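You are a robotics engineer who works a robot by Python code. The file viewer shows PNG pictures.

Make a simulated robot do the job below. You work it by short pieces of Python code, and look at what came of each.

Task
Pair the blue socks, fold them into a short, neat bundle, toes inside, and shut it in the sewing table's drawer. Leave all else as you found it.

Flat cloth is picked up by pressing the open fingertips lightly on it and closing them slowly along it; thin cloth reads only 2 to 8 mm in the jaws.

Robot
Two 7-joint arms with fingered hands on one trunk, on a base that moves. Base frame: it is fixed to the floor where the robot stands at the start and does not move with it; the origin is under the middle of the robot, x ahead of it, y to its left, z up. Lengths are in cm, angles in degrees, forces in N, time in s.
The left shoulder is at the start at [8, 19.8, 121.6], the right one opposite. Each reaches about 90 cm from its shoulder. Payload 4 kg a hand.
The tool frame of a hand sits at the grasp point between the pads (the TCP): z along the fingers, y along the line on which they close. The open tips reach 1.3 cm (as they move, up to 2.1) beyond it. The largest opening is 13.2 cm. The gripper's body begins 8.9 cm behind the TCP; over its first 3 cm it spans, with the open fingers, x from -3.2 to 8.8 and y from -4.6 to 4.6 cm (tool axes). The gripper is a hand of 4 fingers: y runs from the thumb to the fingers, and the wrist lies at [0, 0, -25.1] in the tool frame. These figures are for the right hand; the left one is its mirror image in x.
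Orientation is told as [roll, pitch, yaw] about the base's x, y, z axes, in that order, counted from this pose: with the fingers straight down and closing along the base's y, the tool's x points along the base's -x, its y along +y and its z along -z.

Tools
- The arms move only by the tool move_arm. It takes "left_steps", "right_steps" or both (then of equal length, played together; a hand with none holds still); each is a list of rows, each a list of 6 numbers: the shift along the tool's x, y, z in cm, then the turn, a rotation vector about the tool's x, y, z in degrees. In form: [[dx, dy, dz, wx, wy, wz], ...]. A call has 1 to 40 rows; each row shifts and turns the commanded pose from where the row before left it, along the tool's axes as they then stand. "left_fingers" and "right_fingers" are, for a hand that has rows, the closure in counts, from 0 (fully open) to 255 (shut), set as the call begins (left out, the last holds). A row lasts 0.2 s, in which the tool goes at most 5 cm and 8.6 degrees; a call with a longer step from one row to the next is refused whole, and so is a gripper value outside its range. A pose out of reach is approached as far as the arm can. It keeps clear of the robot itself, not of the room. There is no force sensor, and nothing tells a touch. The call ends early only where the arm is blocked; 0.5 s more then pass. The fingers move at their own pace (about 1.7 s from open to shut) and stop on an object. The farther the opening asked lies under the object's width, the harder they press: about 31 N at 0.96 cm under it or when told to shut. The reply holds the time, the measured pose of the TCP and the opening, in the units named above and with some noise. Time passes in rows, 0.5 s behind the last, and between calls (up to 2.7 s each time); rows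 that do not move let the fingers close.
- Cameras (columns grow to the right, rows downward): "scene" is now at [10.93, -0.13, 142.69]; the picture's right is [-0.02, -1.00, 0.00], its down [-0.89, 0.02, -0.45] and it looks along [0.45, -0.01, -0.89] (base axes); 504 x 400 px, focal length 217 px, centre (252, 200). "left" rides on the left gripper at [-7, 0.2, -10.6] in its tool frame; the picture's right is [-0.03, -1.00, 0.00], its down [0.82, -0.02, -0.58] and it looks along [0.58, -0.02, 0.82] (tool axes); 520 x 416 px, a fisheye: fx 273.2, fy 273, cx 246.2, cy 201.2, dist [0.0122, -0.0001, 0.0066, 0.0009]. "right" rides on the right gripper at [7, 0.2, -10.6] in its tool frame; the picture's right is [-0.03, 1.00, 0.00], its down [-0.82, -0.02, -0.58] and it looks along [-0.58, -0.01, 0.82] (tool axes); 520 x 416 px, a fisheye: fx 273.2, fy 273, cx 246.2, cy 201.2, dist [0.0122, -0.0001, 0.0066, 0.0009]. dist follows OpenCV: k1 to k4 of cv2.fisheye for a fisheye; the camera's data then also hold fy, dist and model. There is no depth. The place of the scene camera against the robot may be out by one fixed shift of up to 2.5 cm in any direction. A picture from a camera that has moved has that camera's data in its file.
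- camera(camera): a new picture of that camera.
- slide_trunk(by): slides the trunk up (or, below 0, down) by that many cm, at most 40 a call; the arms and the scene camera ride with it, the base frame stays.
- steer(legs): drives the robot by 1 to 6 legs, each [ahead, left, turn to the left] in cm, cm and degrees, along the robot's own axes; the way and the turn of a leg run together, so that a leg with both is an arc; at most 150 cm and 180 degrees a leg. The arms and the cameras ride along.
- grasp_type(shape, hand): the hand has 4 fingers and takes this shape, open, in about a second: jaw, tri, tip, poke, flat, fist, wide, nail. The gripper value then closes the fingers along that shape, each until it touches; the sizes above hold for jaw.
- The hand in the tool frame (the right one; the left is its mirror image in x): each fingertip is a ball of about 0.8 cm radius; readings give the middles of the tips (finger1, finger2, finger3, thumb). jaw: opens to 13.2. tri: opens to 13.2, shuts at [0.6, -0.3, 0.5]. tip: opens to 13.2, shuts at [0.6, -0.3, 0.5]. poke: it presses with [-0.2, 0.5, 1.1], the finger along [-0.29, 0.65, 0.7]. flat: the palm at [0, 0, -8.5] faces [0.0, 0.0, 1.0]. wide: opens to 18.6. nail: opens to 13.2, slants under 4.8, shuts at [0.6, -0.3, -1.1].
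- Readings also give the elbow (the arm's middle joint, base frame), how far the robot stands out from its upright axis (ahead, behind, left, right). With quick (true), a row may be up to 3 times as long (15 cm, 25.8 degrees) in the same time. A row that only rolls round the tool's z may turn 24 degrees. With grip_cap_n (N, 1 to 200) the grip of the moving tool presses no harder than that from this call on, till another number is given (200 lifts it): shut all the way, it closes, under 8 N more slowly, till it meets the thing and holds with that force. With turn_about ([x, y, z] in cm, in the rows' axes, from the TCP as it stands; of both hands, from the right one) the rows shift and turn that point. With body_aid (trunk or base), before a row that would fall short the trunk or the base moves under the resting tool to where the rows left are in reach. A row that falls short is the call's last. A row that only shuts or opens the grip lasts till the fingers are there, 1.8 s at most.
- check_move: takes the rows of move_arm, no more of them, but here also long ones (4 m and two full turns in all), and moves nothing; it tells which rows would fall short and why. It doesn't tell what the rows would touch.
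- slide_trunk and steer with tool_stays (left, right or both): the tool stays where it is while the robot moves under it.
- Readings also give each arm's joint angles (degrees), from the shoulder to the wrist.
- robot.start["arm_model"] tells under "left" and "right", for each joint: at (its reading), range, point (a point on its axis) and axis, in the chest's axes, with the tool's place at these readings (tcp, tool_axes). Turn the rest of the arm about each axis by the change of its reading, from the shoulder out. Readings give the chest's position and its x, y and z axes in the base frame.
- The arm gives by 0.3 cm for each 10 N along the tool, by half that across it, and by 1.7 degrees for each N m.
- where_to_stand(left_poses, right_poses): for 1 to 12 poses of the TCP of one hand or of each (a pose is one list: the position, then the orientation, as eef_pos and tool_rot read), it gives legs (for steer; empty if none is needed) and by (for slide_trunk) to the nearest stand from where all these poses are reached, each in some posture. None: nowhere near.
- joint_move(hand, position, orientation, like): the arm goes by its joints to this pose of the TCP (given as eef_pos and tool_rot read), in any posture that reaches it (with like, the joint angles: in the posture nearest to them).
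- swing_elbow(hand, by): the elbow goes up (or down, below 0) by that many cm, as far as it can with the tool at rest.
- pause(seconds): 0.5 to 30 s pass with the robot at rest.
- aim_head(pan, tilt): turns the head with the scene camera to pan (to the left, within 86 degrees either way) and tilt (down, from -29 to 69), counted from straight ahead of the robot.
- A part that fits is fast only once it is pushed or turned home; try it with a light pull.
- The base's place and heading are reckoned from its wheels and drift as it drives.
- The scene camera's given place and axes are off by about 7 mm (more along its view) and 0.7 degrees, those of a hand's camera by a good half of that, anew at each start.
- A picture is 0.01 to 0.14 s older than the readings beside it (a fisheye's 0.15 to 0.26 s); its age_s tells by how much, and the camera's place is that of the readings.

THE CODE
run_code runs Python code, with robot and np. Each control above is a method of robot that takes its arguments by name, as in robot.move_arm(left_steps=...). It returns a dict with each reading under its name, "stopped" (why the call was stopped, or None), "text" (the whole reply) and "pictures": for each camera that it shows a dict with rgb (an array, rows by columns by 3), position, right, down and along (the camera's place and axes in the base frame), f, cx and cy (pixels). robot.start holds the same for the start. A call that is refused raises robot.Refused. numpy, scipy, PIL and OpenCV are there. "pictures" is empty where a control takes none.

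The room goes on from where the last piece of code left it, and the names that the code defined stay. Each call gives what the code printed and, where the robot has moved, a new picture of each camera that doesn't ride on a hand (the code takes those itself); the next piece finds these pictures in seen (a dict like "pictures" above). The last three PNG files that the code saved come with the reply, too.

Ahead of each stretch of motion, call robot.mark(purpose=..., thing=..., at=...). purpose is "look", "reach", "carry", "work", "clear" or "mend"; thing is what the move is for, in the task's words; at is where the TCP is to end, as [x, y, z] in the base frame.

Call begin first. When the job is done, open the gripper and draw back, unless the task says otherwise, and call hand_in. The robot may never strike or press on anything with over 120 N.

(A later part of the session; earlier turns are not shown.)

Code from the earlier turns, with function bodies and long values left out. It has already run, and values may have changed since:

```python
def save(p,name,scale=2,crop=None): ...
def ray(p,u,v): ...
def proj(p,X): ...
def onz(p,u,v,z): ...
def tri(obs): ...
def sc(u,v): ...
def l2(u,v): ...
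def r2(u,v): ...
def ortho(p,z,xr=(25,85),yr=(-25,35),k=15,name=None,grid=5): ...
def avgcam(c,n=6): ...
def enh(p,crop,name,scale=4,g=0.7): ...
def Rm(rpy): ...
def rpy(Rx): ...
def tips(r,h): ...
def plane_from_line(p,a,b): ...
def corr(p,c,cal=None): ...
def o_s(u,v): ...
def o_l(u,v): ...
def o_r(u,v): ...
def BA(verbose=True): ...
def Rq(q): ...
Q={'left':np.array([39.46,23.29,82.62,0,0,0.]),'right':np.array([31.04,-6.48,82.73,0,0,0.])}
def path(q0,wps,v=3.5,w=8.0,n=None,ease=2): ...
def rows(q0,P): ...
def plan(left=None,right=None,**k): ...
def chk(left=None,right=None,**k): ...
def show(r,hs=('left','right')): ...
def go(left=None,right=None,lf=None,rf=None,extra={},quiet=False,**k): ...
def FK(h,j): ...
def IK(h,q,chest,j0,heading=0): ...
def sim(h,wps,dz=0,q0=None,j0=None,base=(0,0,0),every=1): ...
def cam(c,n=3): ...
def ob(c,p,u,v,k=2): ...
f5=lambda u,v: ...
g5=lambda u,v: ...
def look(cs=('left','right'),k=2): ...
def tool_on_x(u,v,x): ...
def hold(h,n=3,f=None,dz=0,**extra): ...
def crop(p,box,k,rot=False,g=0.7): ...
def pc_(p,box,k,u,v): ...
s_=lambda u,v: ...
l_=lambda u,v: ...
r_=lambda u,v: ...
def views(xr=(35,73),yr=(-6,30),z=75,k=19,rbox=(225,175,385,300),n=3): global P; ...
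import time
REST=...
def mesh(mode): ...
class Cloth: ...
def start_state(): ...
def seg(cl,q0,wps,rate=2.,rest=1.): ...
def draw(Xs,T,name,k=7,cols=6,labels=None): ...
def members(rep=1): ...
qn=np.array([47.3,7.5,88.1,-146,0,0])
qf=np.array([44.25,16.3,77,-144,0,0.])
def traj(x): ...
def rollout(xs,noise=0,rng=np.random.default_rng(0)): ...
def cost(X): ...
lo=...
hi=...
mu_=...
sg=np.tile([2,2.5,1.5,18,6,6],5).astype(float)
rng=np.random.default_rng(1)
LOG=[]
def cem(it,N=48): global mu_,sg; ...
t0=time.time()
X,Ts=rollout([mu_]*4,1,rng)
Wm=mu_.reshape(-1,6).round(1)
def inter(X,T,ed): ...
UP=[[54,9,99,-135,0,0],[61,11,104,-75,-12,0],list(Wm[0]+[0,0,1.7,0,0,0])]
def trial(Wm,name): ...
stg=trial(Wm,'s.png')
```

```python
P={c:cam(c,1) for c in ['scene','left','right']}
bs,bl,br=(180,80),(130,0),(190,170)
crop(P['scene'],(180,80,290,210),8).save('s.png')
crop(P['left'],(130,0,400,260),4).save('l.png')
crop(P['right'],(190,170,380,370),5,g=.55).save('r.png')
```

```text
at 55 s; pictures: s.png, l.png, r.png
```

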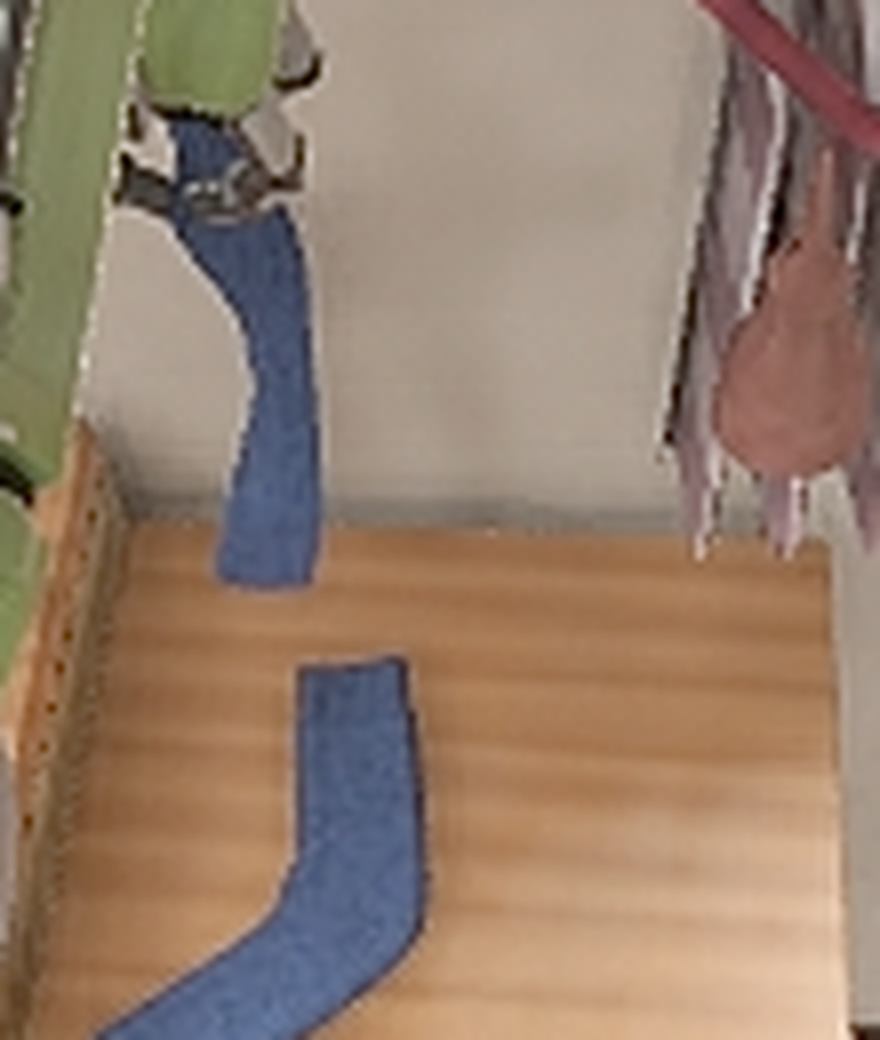

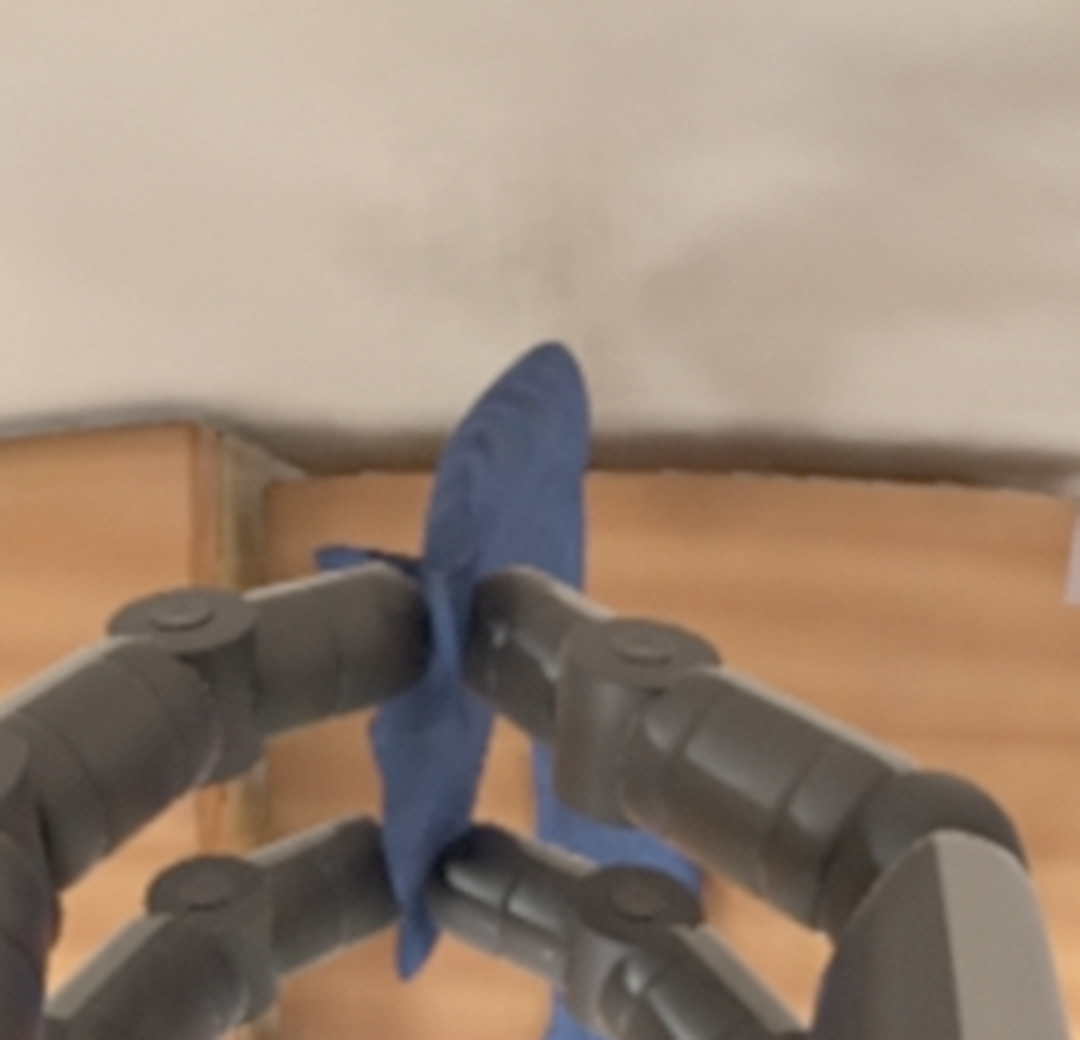

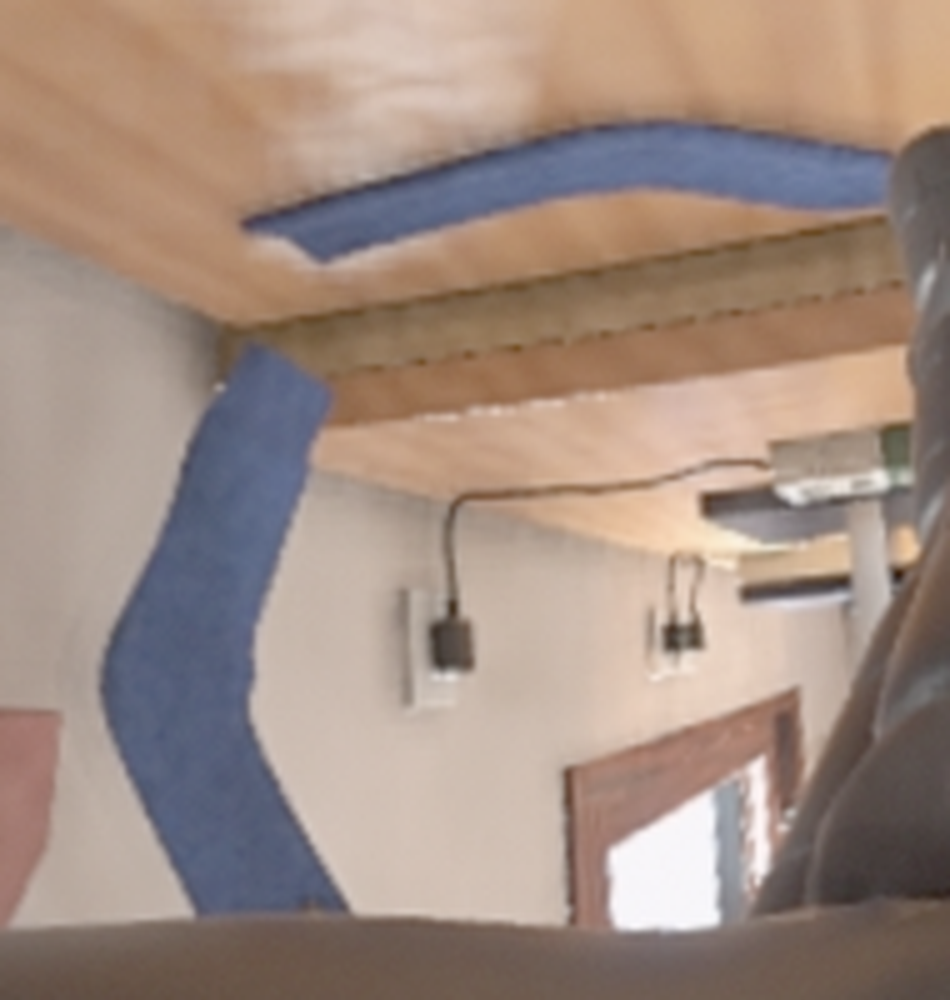

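```python
s_=lambda u,v:pc_(P['scene'],bs,8,u,v); l_=lambda u,v:pc_(P['left'],bl,4,u,v); r_=lambda u,v:pc_(P['right'],br,5,u,v)
print('heel-side',tri([s_(308,585),r_(248,343)]),'inner',tri([s_(220,580),r_(333,388),l_(320,558)]),'heel',tri([r_(102,680),l_(555,343)]))
qh=np.array([68.55,12.65,104.1,-6,-26,-3.5])
SEL={3:[0,1,2,3,4,5],0:[3,5,7]}
HANG=members()
for cl in HANG:
    seg(cl,qn,[[54,9,99,-135,0,0],[61,11,104,-75,-12,0],list(qh)],4.5,4);print(cl.X[:,[27,29]].round(1).reshape(-1,6))
import copy
def trial(Ws,name,dz=0):
    stages=[[] for _ in Ws];Ts=[]
    for h in HANG:
        cl=copy.deepcopy(h);cl.z0+=dz;Ts+=[cl.T]*len(cl.X);q=qh
        for k,(w_,T_) in enumerate(Ws):
            q=seg(cl,q,w_,T_,.4);stages[k]+=list(cl.X.copy())
    if name: draw(sum(stages,[]),Ts*len(Ws),name,k=4.2,cols=9)
    print(cost(np.array(stages[-1])).round(2))
rest_=[([[51.8,5.6,84.5,-92,0,10]],2.),([[45.6,9.3,82,-124,-2,8],list(qf)],2.5)]
A1=[([[68.5,13.5,102,-8,-26,-3],[65.5,8.5,98.8,-8,-22,0],[58.6,2.5,92,-25,-16,0]],3)]+rest_
A2=[([[68.5,13.5,102,-8,-26,-3],[64.5,7.5,99.2,-10,-22,0],[58,2,92,-30,-16,0]],3)]+rest_
A3=[([[68.5,13,102,-20,-25,5],[64,8.5,99,-25,-22,8],[57,4,92,-45,-13,10]],3)]+rest_
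for A_,nm in [(A1,'s.png'),(A2,'l.png'),(A3,'r.png')]:
    trial(A_,nm);trial(A_,None,.7);trial(A_,None,-.7)
```

```text
heel-side (array([68.85, 11.88, 77.77]), [0.2, 0.2]) inner (array([70.77, 18.79, 77.75]), [2.41, 1.98, 2.55]) heel (array([76.45, 10.9 , 92.45]), [0.12, 0.12])
[[65.4 16.7 79.9 68.6 12.5 77.8]
 [65.5 16.6 79.9 68.6 12.4 77.8]
 [64.9 16.5 80.  68.3 12.6 77.8]
 [64.9 16.5 80.  68.3 12.6 77.8]
 [64.2 16.3 80.2 68.  12.9 77.8]
 [64.2 16.3 80.2 68.  12.9 77.8]]
[[65.4 17.  80.  68.1 12.4 77.8]
 [64.6 16.8 80.1 67.9 12.8 77.8]
 [63.6 16.2 80.3 67.6 13.  77.8]]
[4.52 1.35 0.05 0.03 0.06 0.16 0.9  0.04 0.03]
[1.49 1.52 1.49 1.42 2.53 1.51 1.95 1.69 1.48]
[-1.28 -1.2  -1.25 -1.04 -1.21 -1.23 -0.29 -0.5  -1.05]
[4.52 0.1  0.09 0.01 0.07 0.01 1.31 1.12 0.04]
[5.93 2.48 1.49 1.5  1.49 1.52 2.08 1.46 2.56]
[ 3.23 -0.53 -1.17  2.87 -1.24  3.02  1.29 -0.4  -0.34]
[0.05 0.05 0.06 0.04 0.06 0.04 0.99 0.04 0.03]
[1.49 2.04 1.49 1.5  2.53 1.44 2.24 1.48 1.64]
[ 3.22  0.92 -1.28  2.88 -1.23  2.99  1.8   0.04 -0.59]
at 55 s; pictures: s.png, l.png, r.png
```

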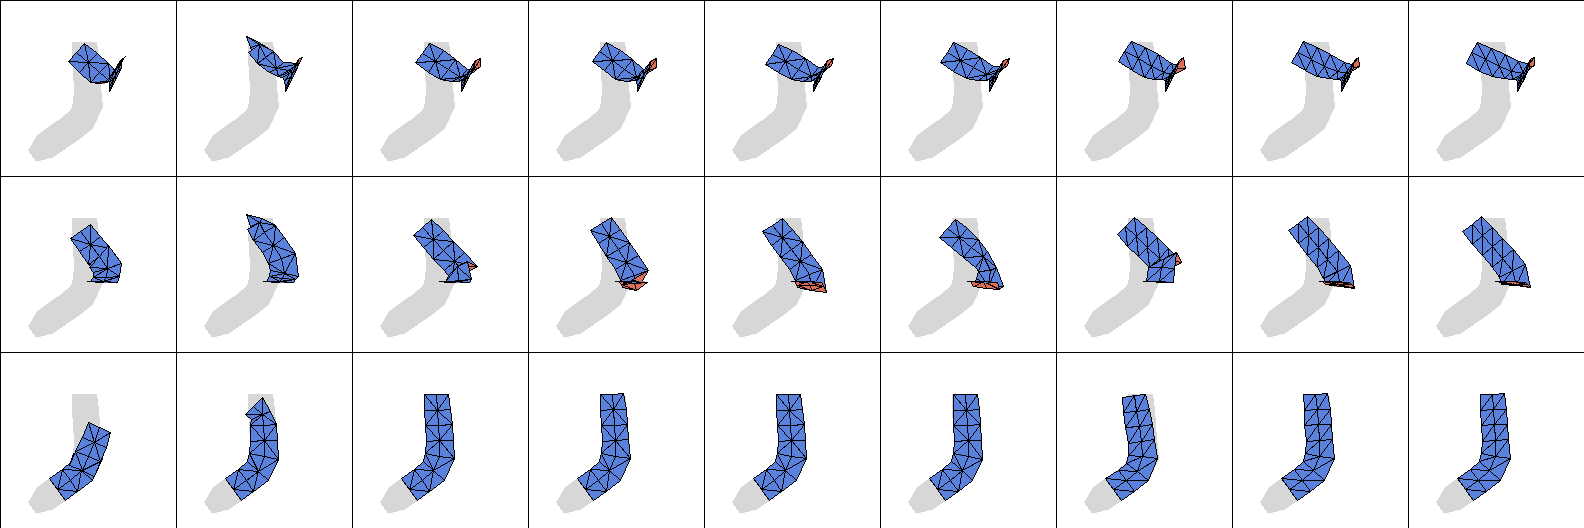

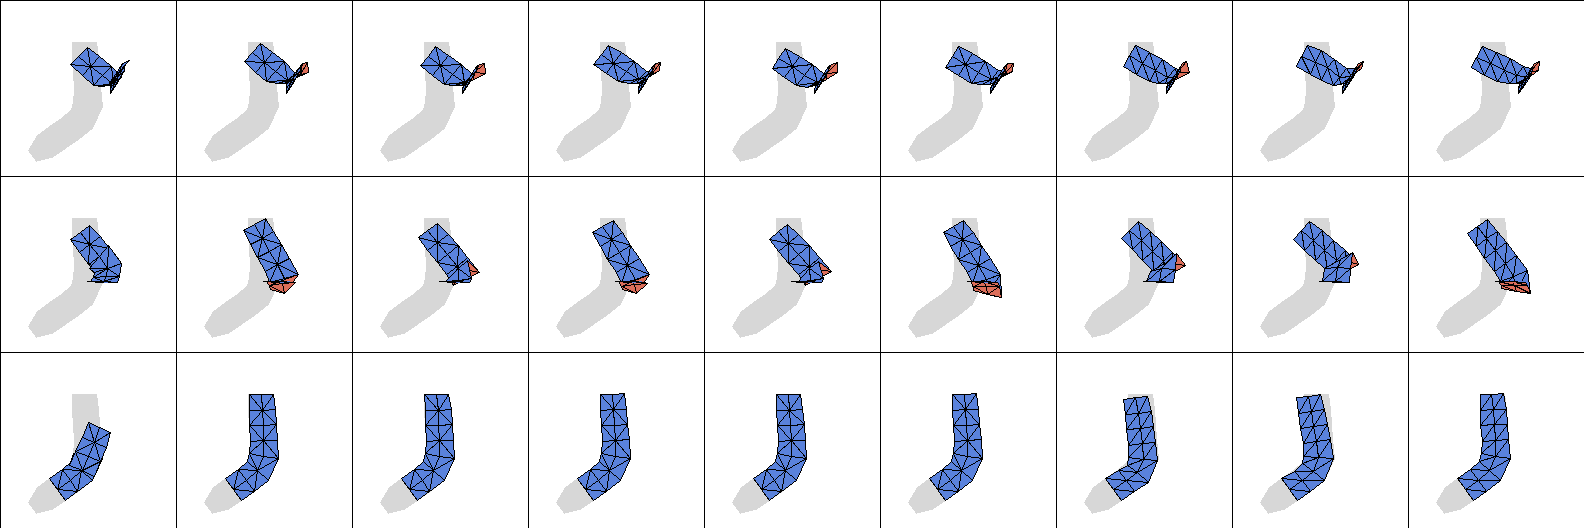

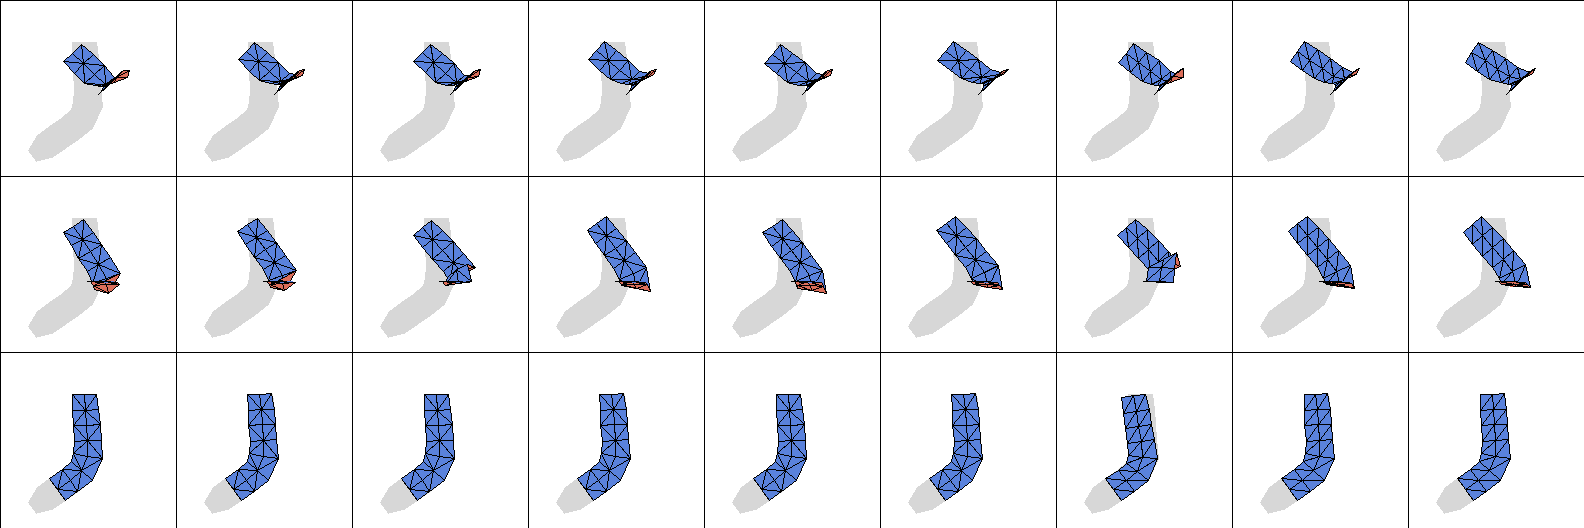

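```python
r=go(left=[[68.3,13,101.9,-20,-25,5],[64,8.5,98.8,-25,-22,8],[57,4,91.7,-45,-13,10]],v=1.6,w=6)
views(xr=(42,76),yr=(-8,26),rbox=(200,175,360,300))
```

```text
left [56.9   3.96 91.74] err [-0.1  -0.04  0.04] [-0.1  0.2 -0.3] open 1.03 j [-14.8, -10.7, 84.8, 28.5, 39.9, -105.9, 93.6]
t 61.1 stopped None chest [0.2, -0.11, 130.37]
at 64 s; pictures: scene, s.png, r.png, l.png
```

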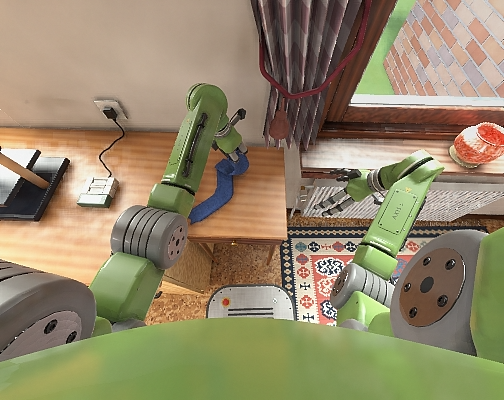

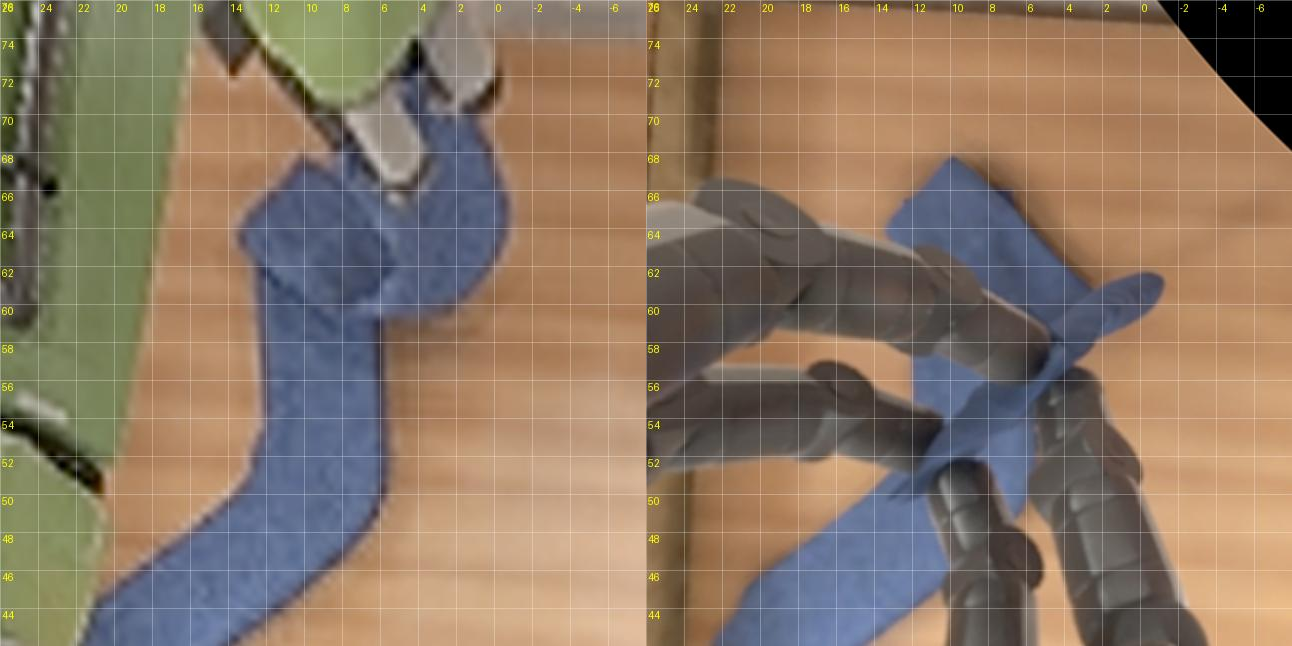

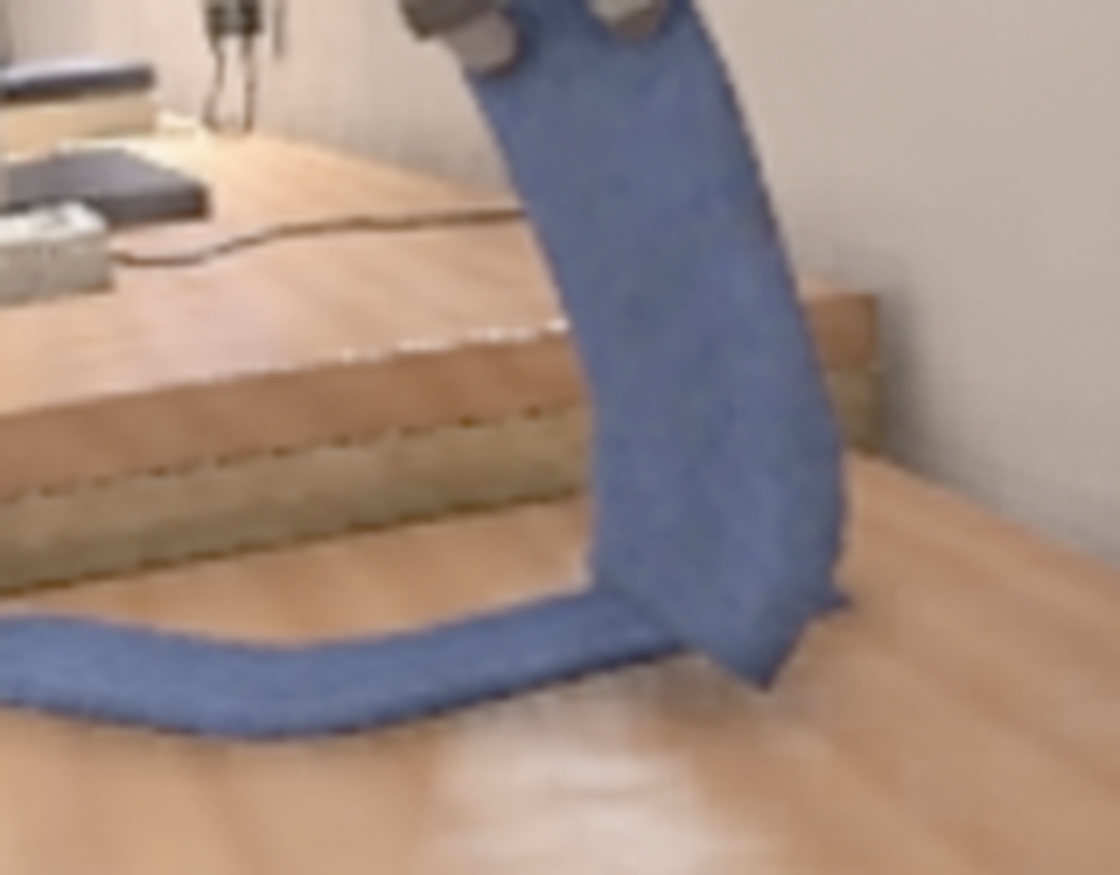

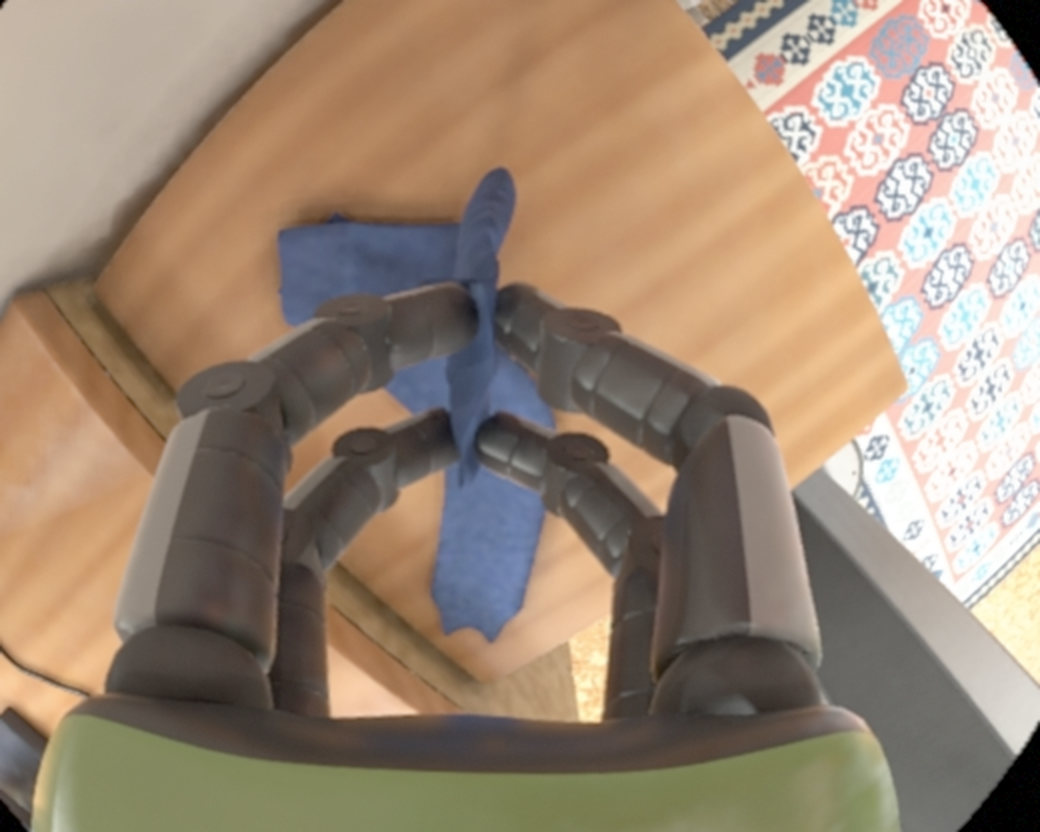

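```python
robot.mark(purpose="carry",thing="right blue sock, laid on the left sock",at=[44.2,16.3,77])
r=go(left=[[51.5,5.3,85.5,-88,0,10],[45.8,9.5,82,-124,-2,8]],v=1.6,w=6)
views(xr=(36,72),yr=(-6,28),rbox=(225,175,385,300))
```

```text
left [45.74  9.49 82.13] err [-0.06 -0.01  0.13] [ 0.1 -0.  -0.3] open 0.99 j [-10.4, -29.8, 78.7, 46.9, 44.4, -112.9, 13.7]
t 67.7 stopped None chest [0.16, -0.09, 130.37]
at 69 s; pictures: scene, s.png, r.png, l.png
```

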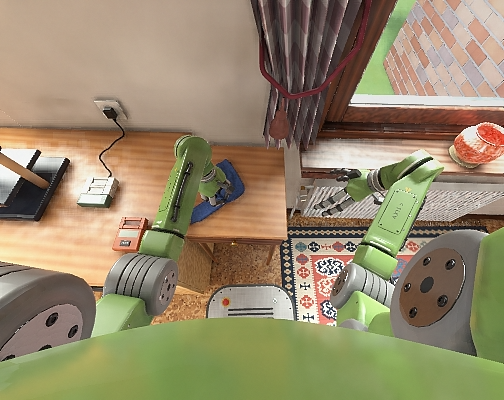

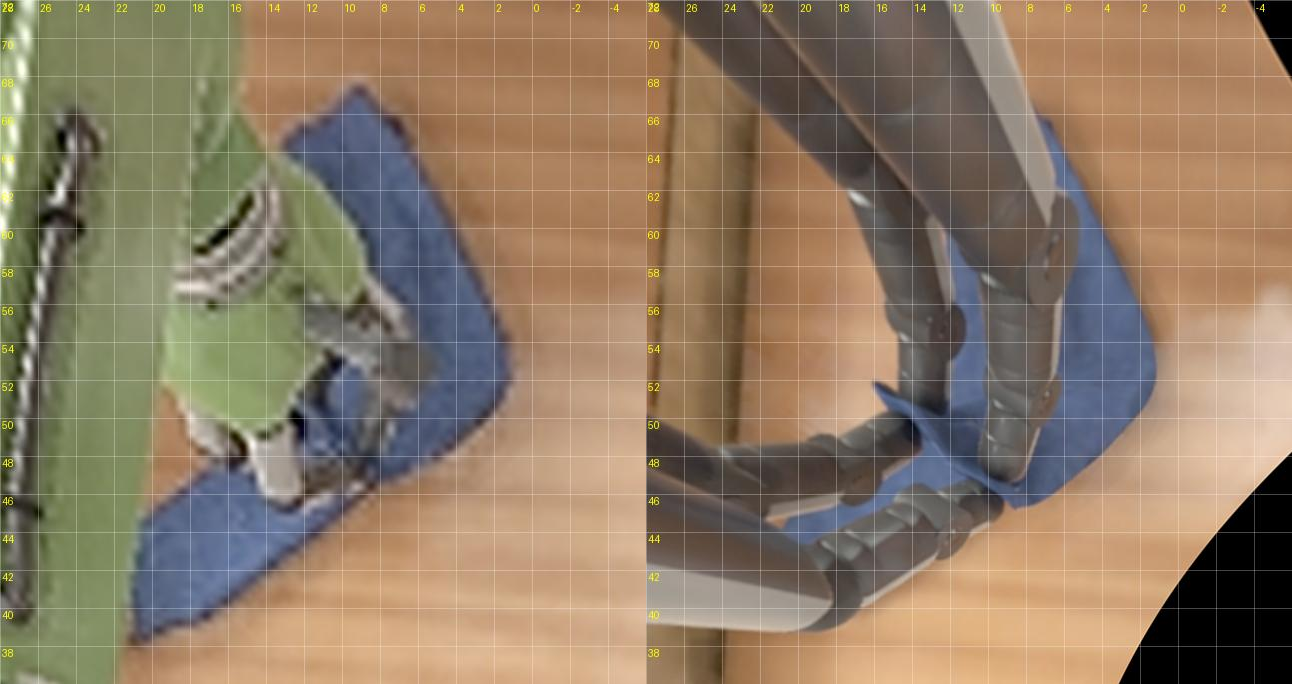

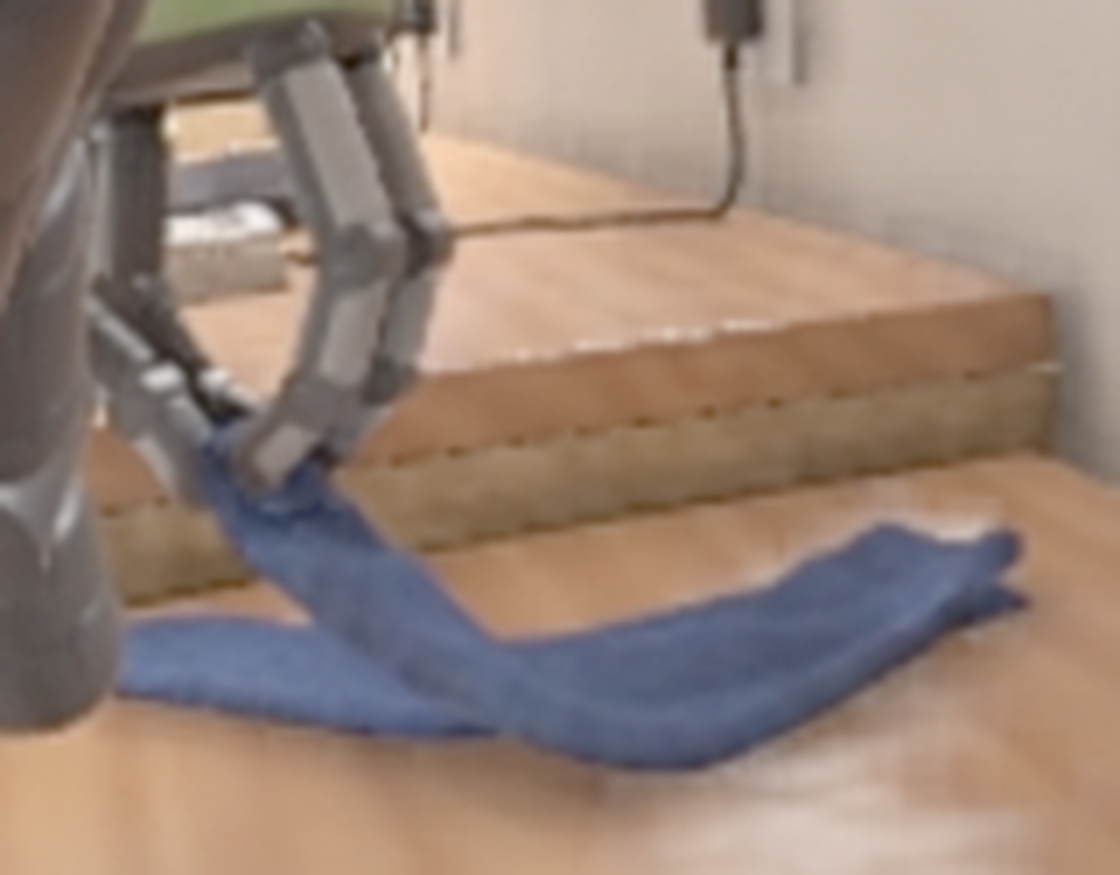

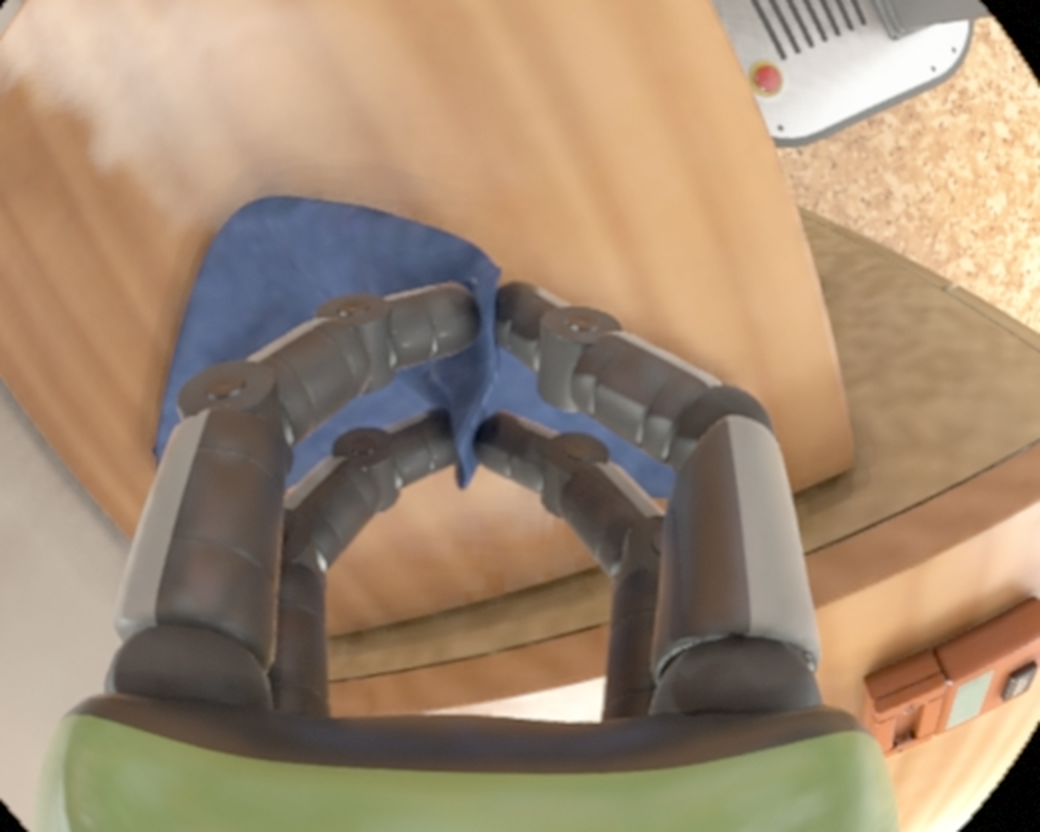

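```python
r=go(left=[[44.9,13,79,-136,-1,4],[44.6,15.7,77.4,-144,-2,3]],v=1.2,w=5)
views(xr=(36,72),yr=(-4,28),rbox=(225,175,385,300))
```

```text
left [44.42 15.71 77.42] err [-0.18  0.01  0.02] [ 0.1 -0.1 -0.1] open 0.99 j [-4.5, -30.7, 70.4, 51.8, 37.5, -108.5, -14.8]
t 71.5 stopped None chest [0.15, -0.08, 130.37]
at 72 s; pictures: scene, s.png, r.png, l.png
```

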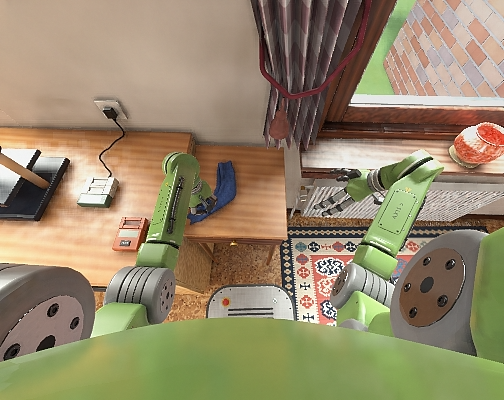

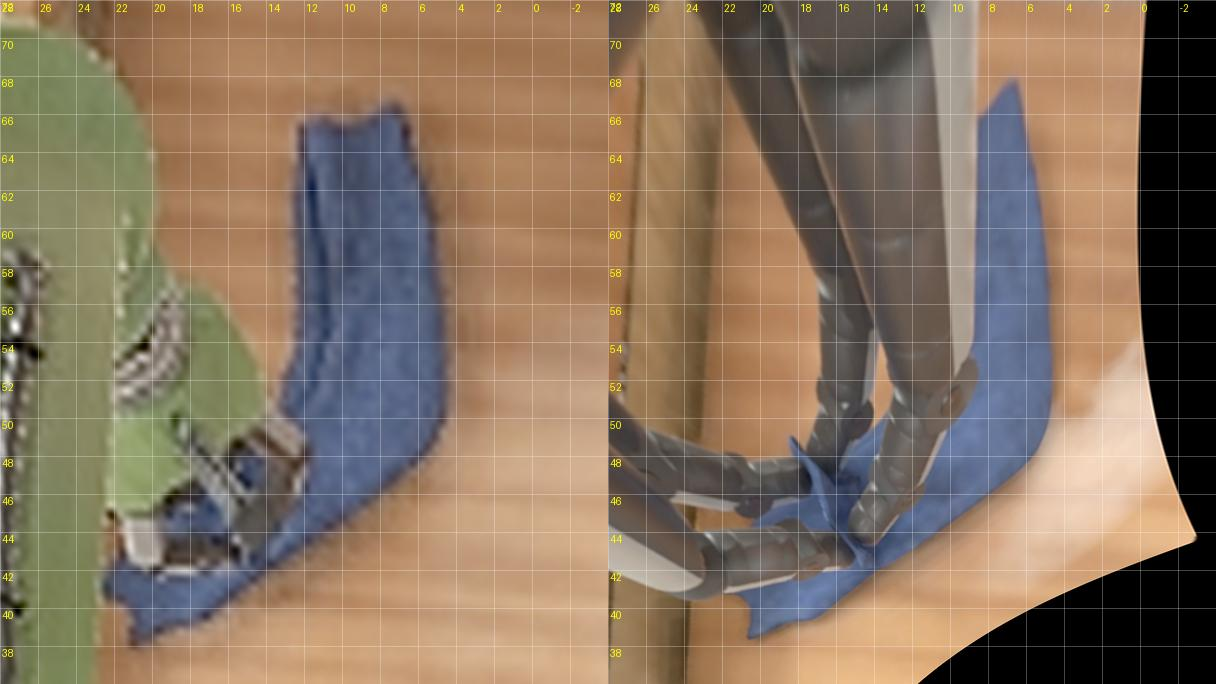

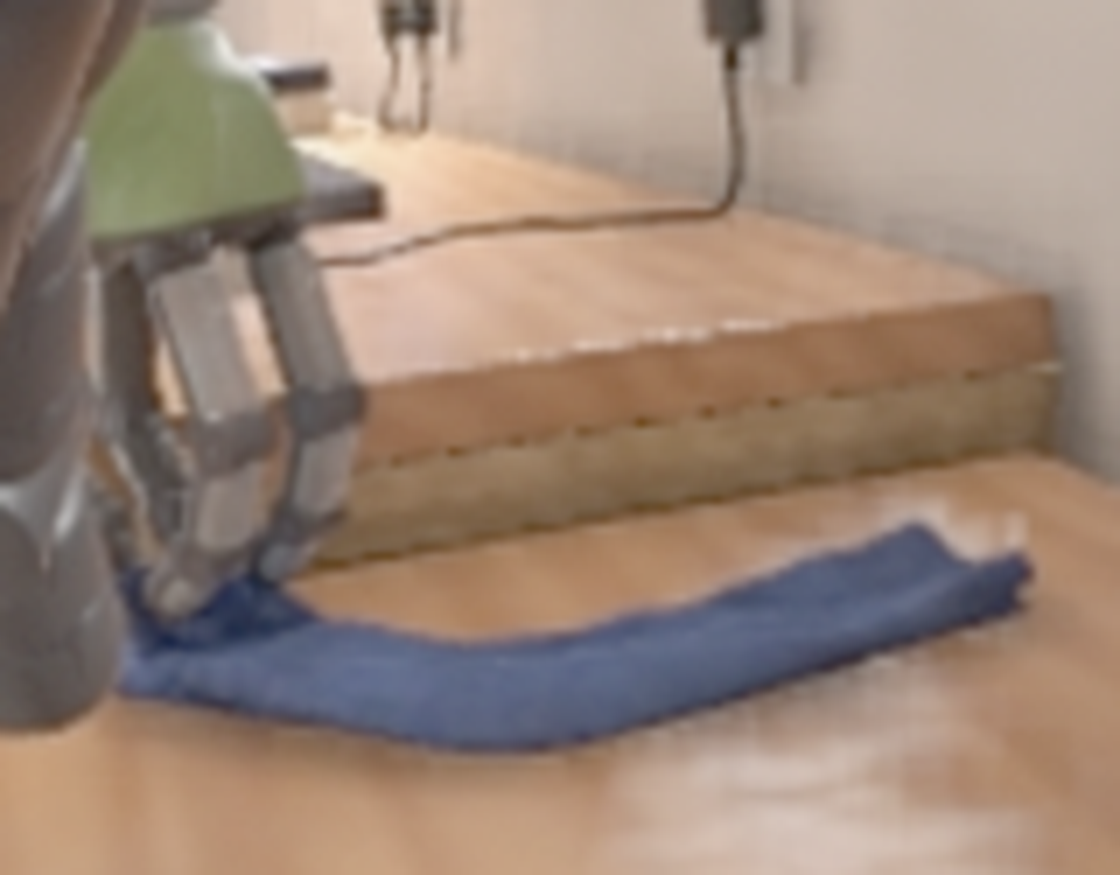

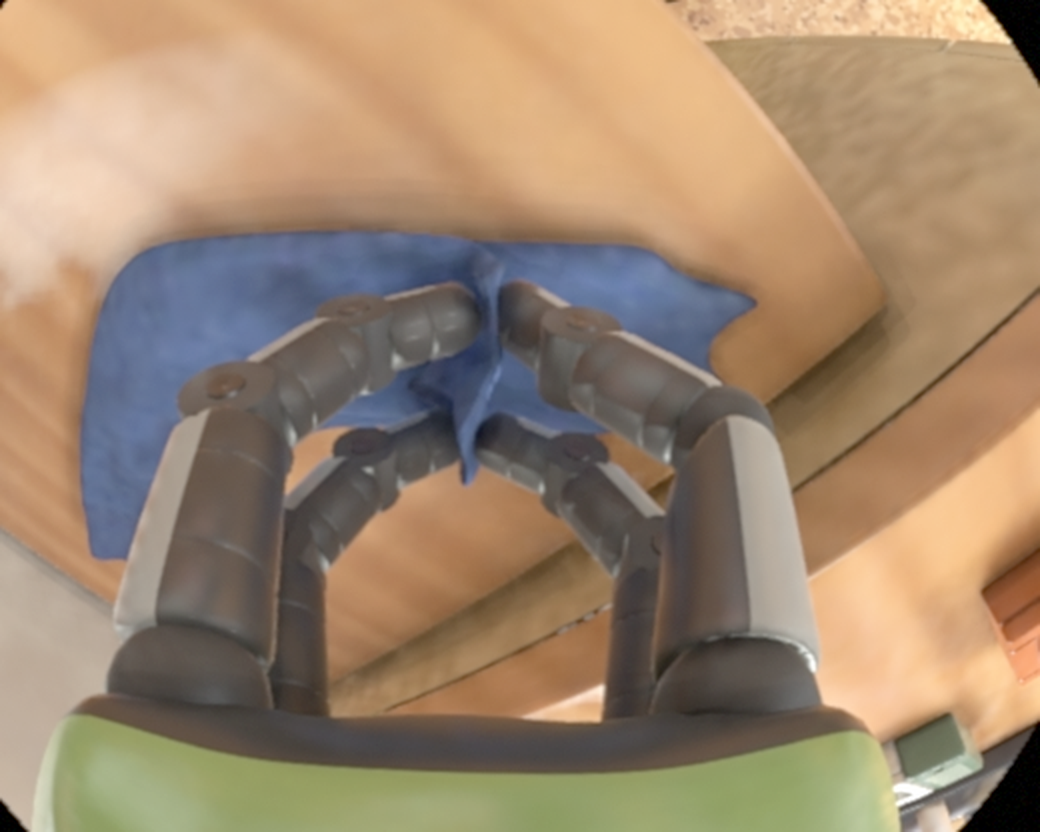

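```python
u0=np.array([.588,-.809,0]);ez=np.array([0,0,1.])
Xs=[];Ts=[];lab=[]
for mode in (3,0):
  for lb in (1.6,2.2):
    Z=[]
    for al in (-10,0,10,20,35,50):
        X=REST.copy();X[:,2]=74.8;a=np.radians(al);d1=-u0*np.sin(a)+ez*np.cos(a)
        b=a+np.radians(12);d0=u0*np.sin(b)-ez*np.cos(b)
        X[3:6]=X[6:9]+3.7*d1;X[:3]=X[4]+3.7*d0+(REST[:3]-REST[1]);Z.append(X);lab.append((mode,lb,al))
    cl=Cloth(np.array(Z),[lb]*6,[.5]*6,mode);cl.run(None,[],None,2.);Xs+=list(cl.X);Ts+=[cl.T]*6
draw(Xs,Ts,'s.png',k=5,cols=6,labels=lab)
crop(P['left'],(170,90,330,260),6,g=.55).save('l.png')
```

```text
at 72 s; pictures: s.png, l.png
```

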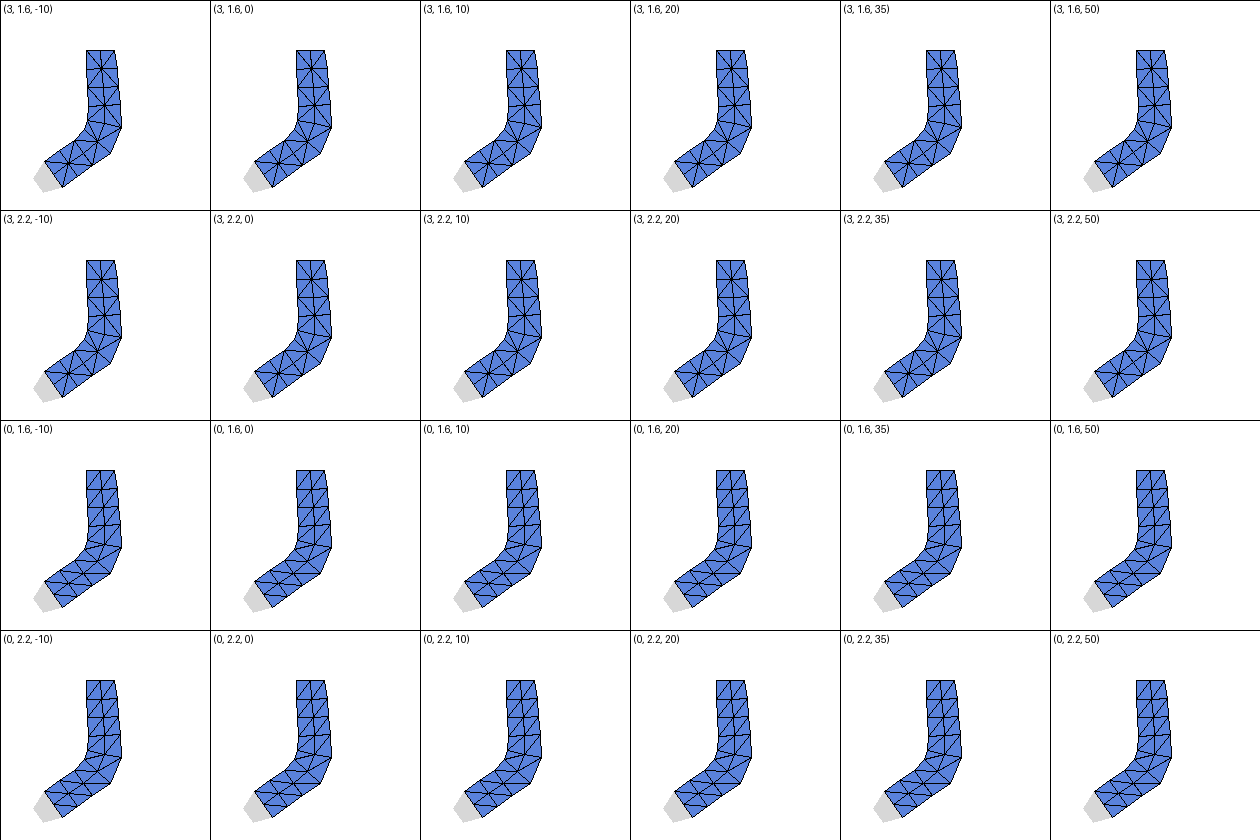

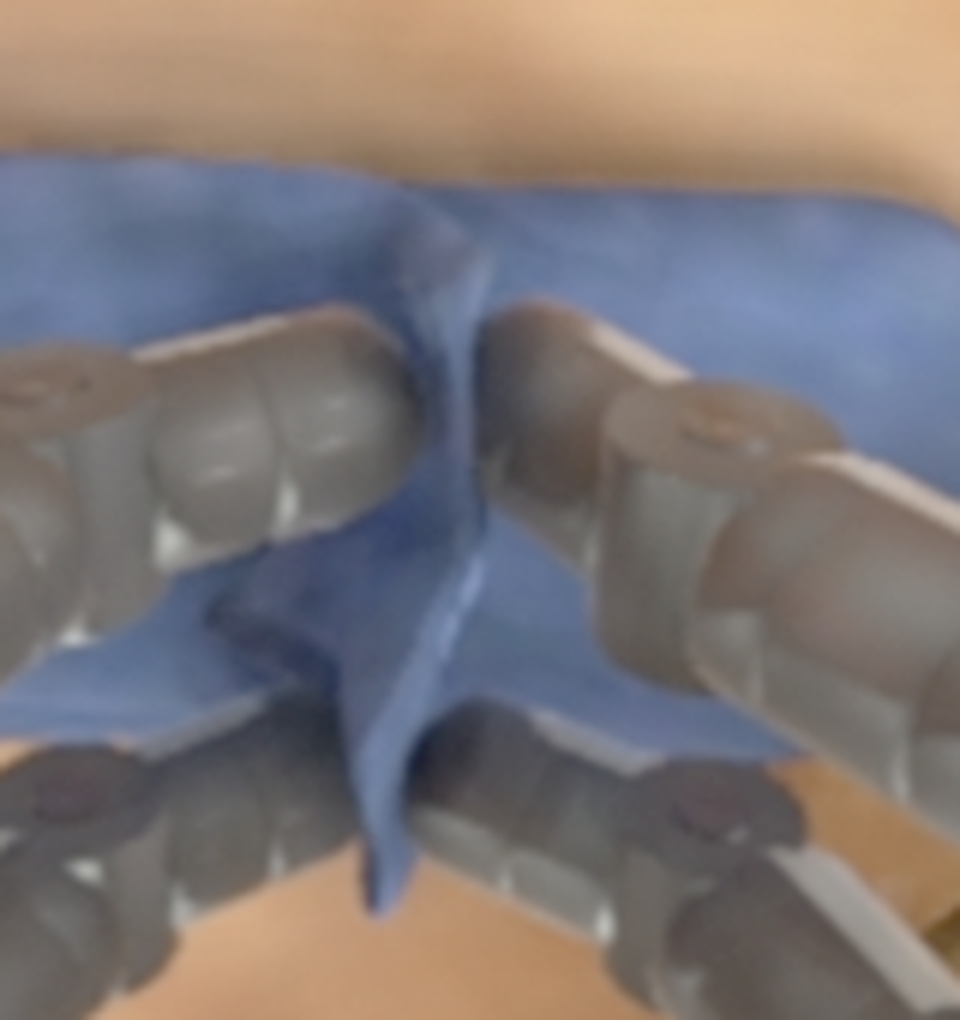

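```python
r=go(left=[[44.5,17.0,77.2,-145,-7,10]],v=.8,w=5,ease=1)
robot.mark(purpose="clear",thing="right blue sock",at=[42.6,18.6,80])
a=rows(Q['left'],[Q['left']]*2); Pp=path(Q['left'],[[43.6,17.9,78.6,-145,-4,5],[42.6,18.6,80,-144,0,0]],v=1.2,w=5)
r=robot.move_arm(left_steps=a+rows(Q['left'],Pp),left_fingers=168,grip_cap_n=200);Q['left']=Pp[-1];show(r,['left']);print(r['left_fingertips'])
views(xr=(34,70),yr=(-2,30),rbox=(225,175,385,300))
```

```text
left [44.43 17.06 77.31] err [-0.07  0.06  0.11] [ 0.2 -0.2 -0.3] open 0.99 j [2.7, -35.3, 69.0, 57.7, 42.1, -102.1, -26.4]
t 72.7 stopped None chest [0.17, -0.08, 130.37]
left [42.61 18.53 80.25] err [ 0.01 -0.07  0.25] [ 0.1  0.1 -0.1] open 4.49 j [-2.0, -36.0, 76.5, 54.3, 38.9, -116.5, -13.2]
t 75.5 stopped None chest [0.14, -0.01, 130.42]
[[-1.73, 3.18, 0.51], [1.74, 3.08, 0.52], [1.73, -3.11, 0.47], [-1.96, -3.05, 0.56]]
at 76 s; pictures: scene, s.png, r.png, l.png
```

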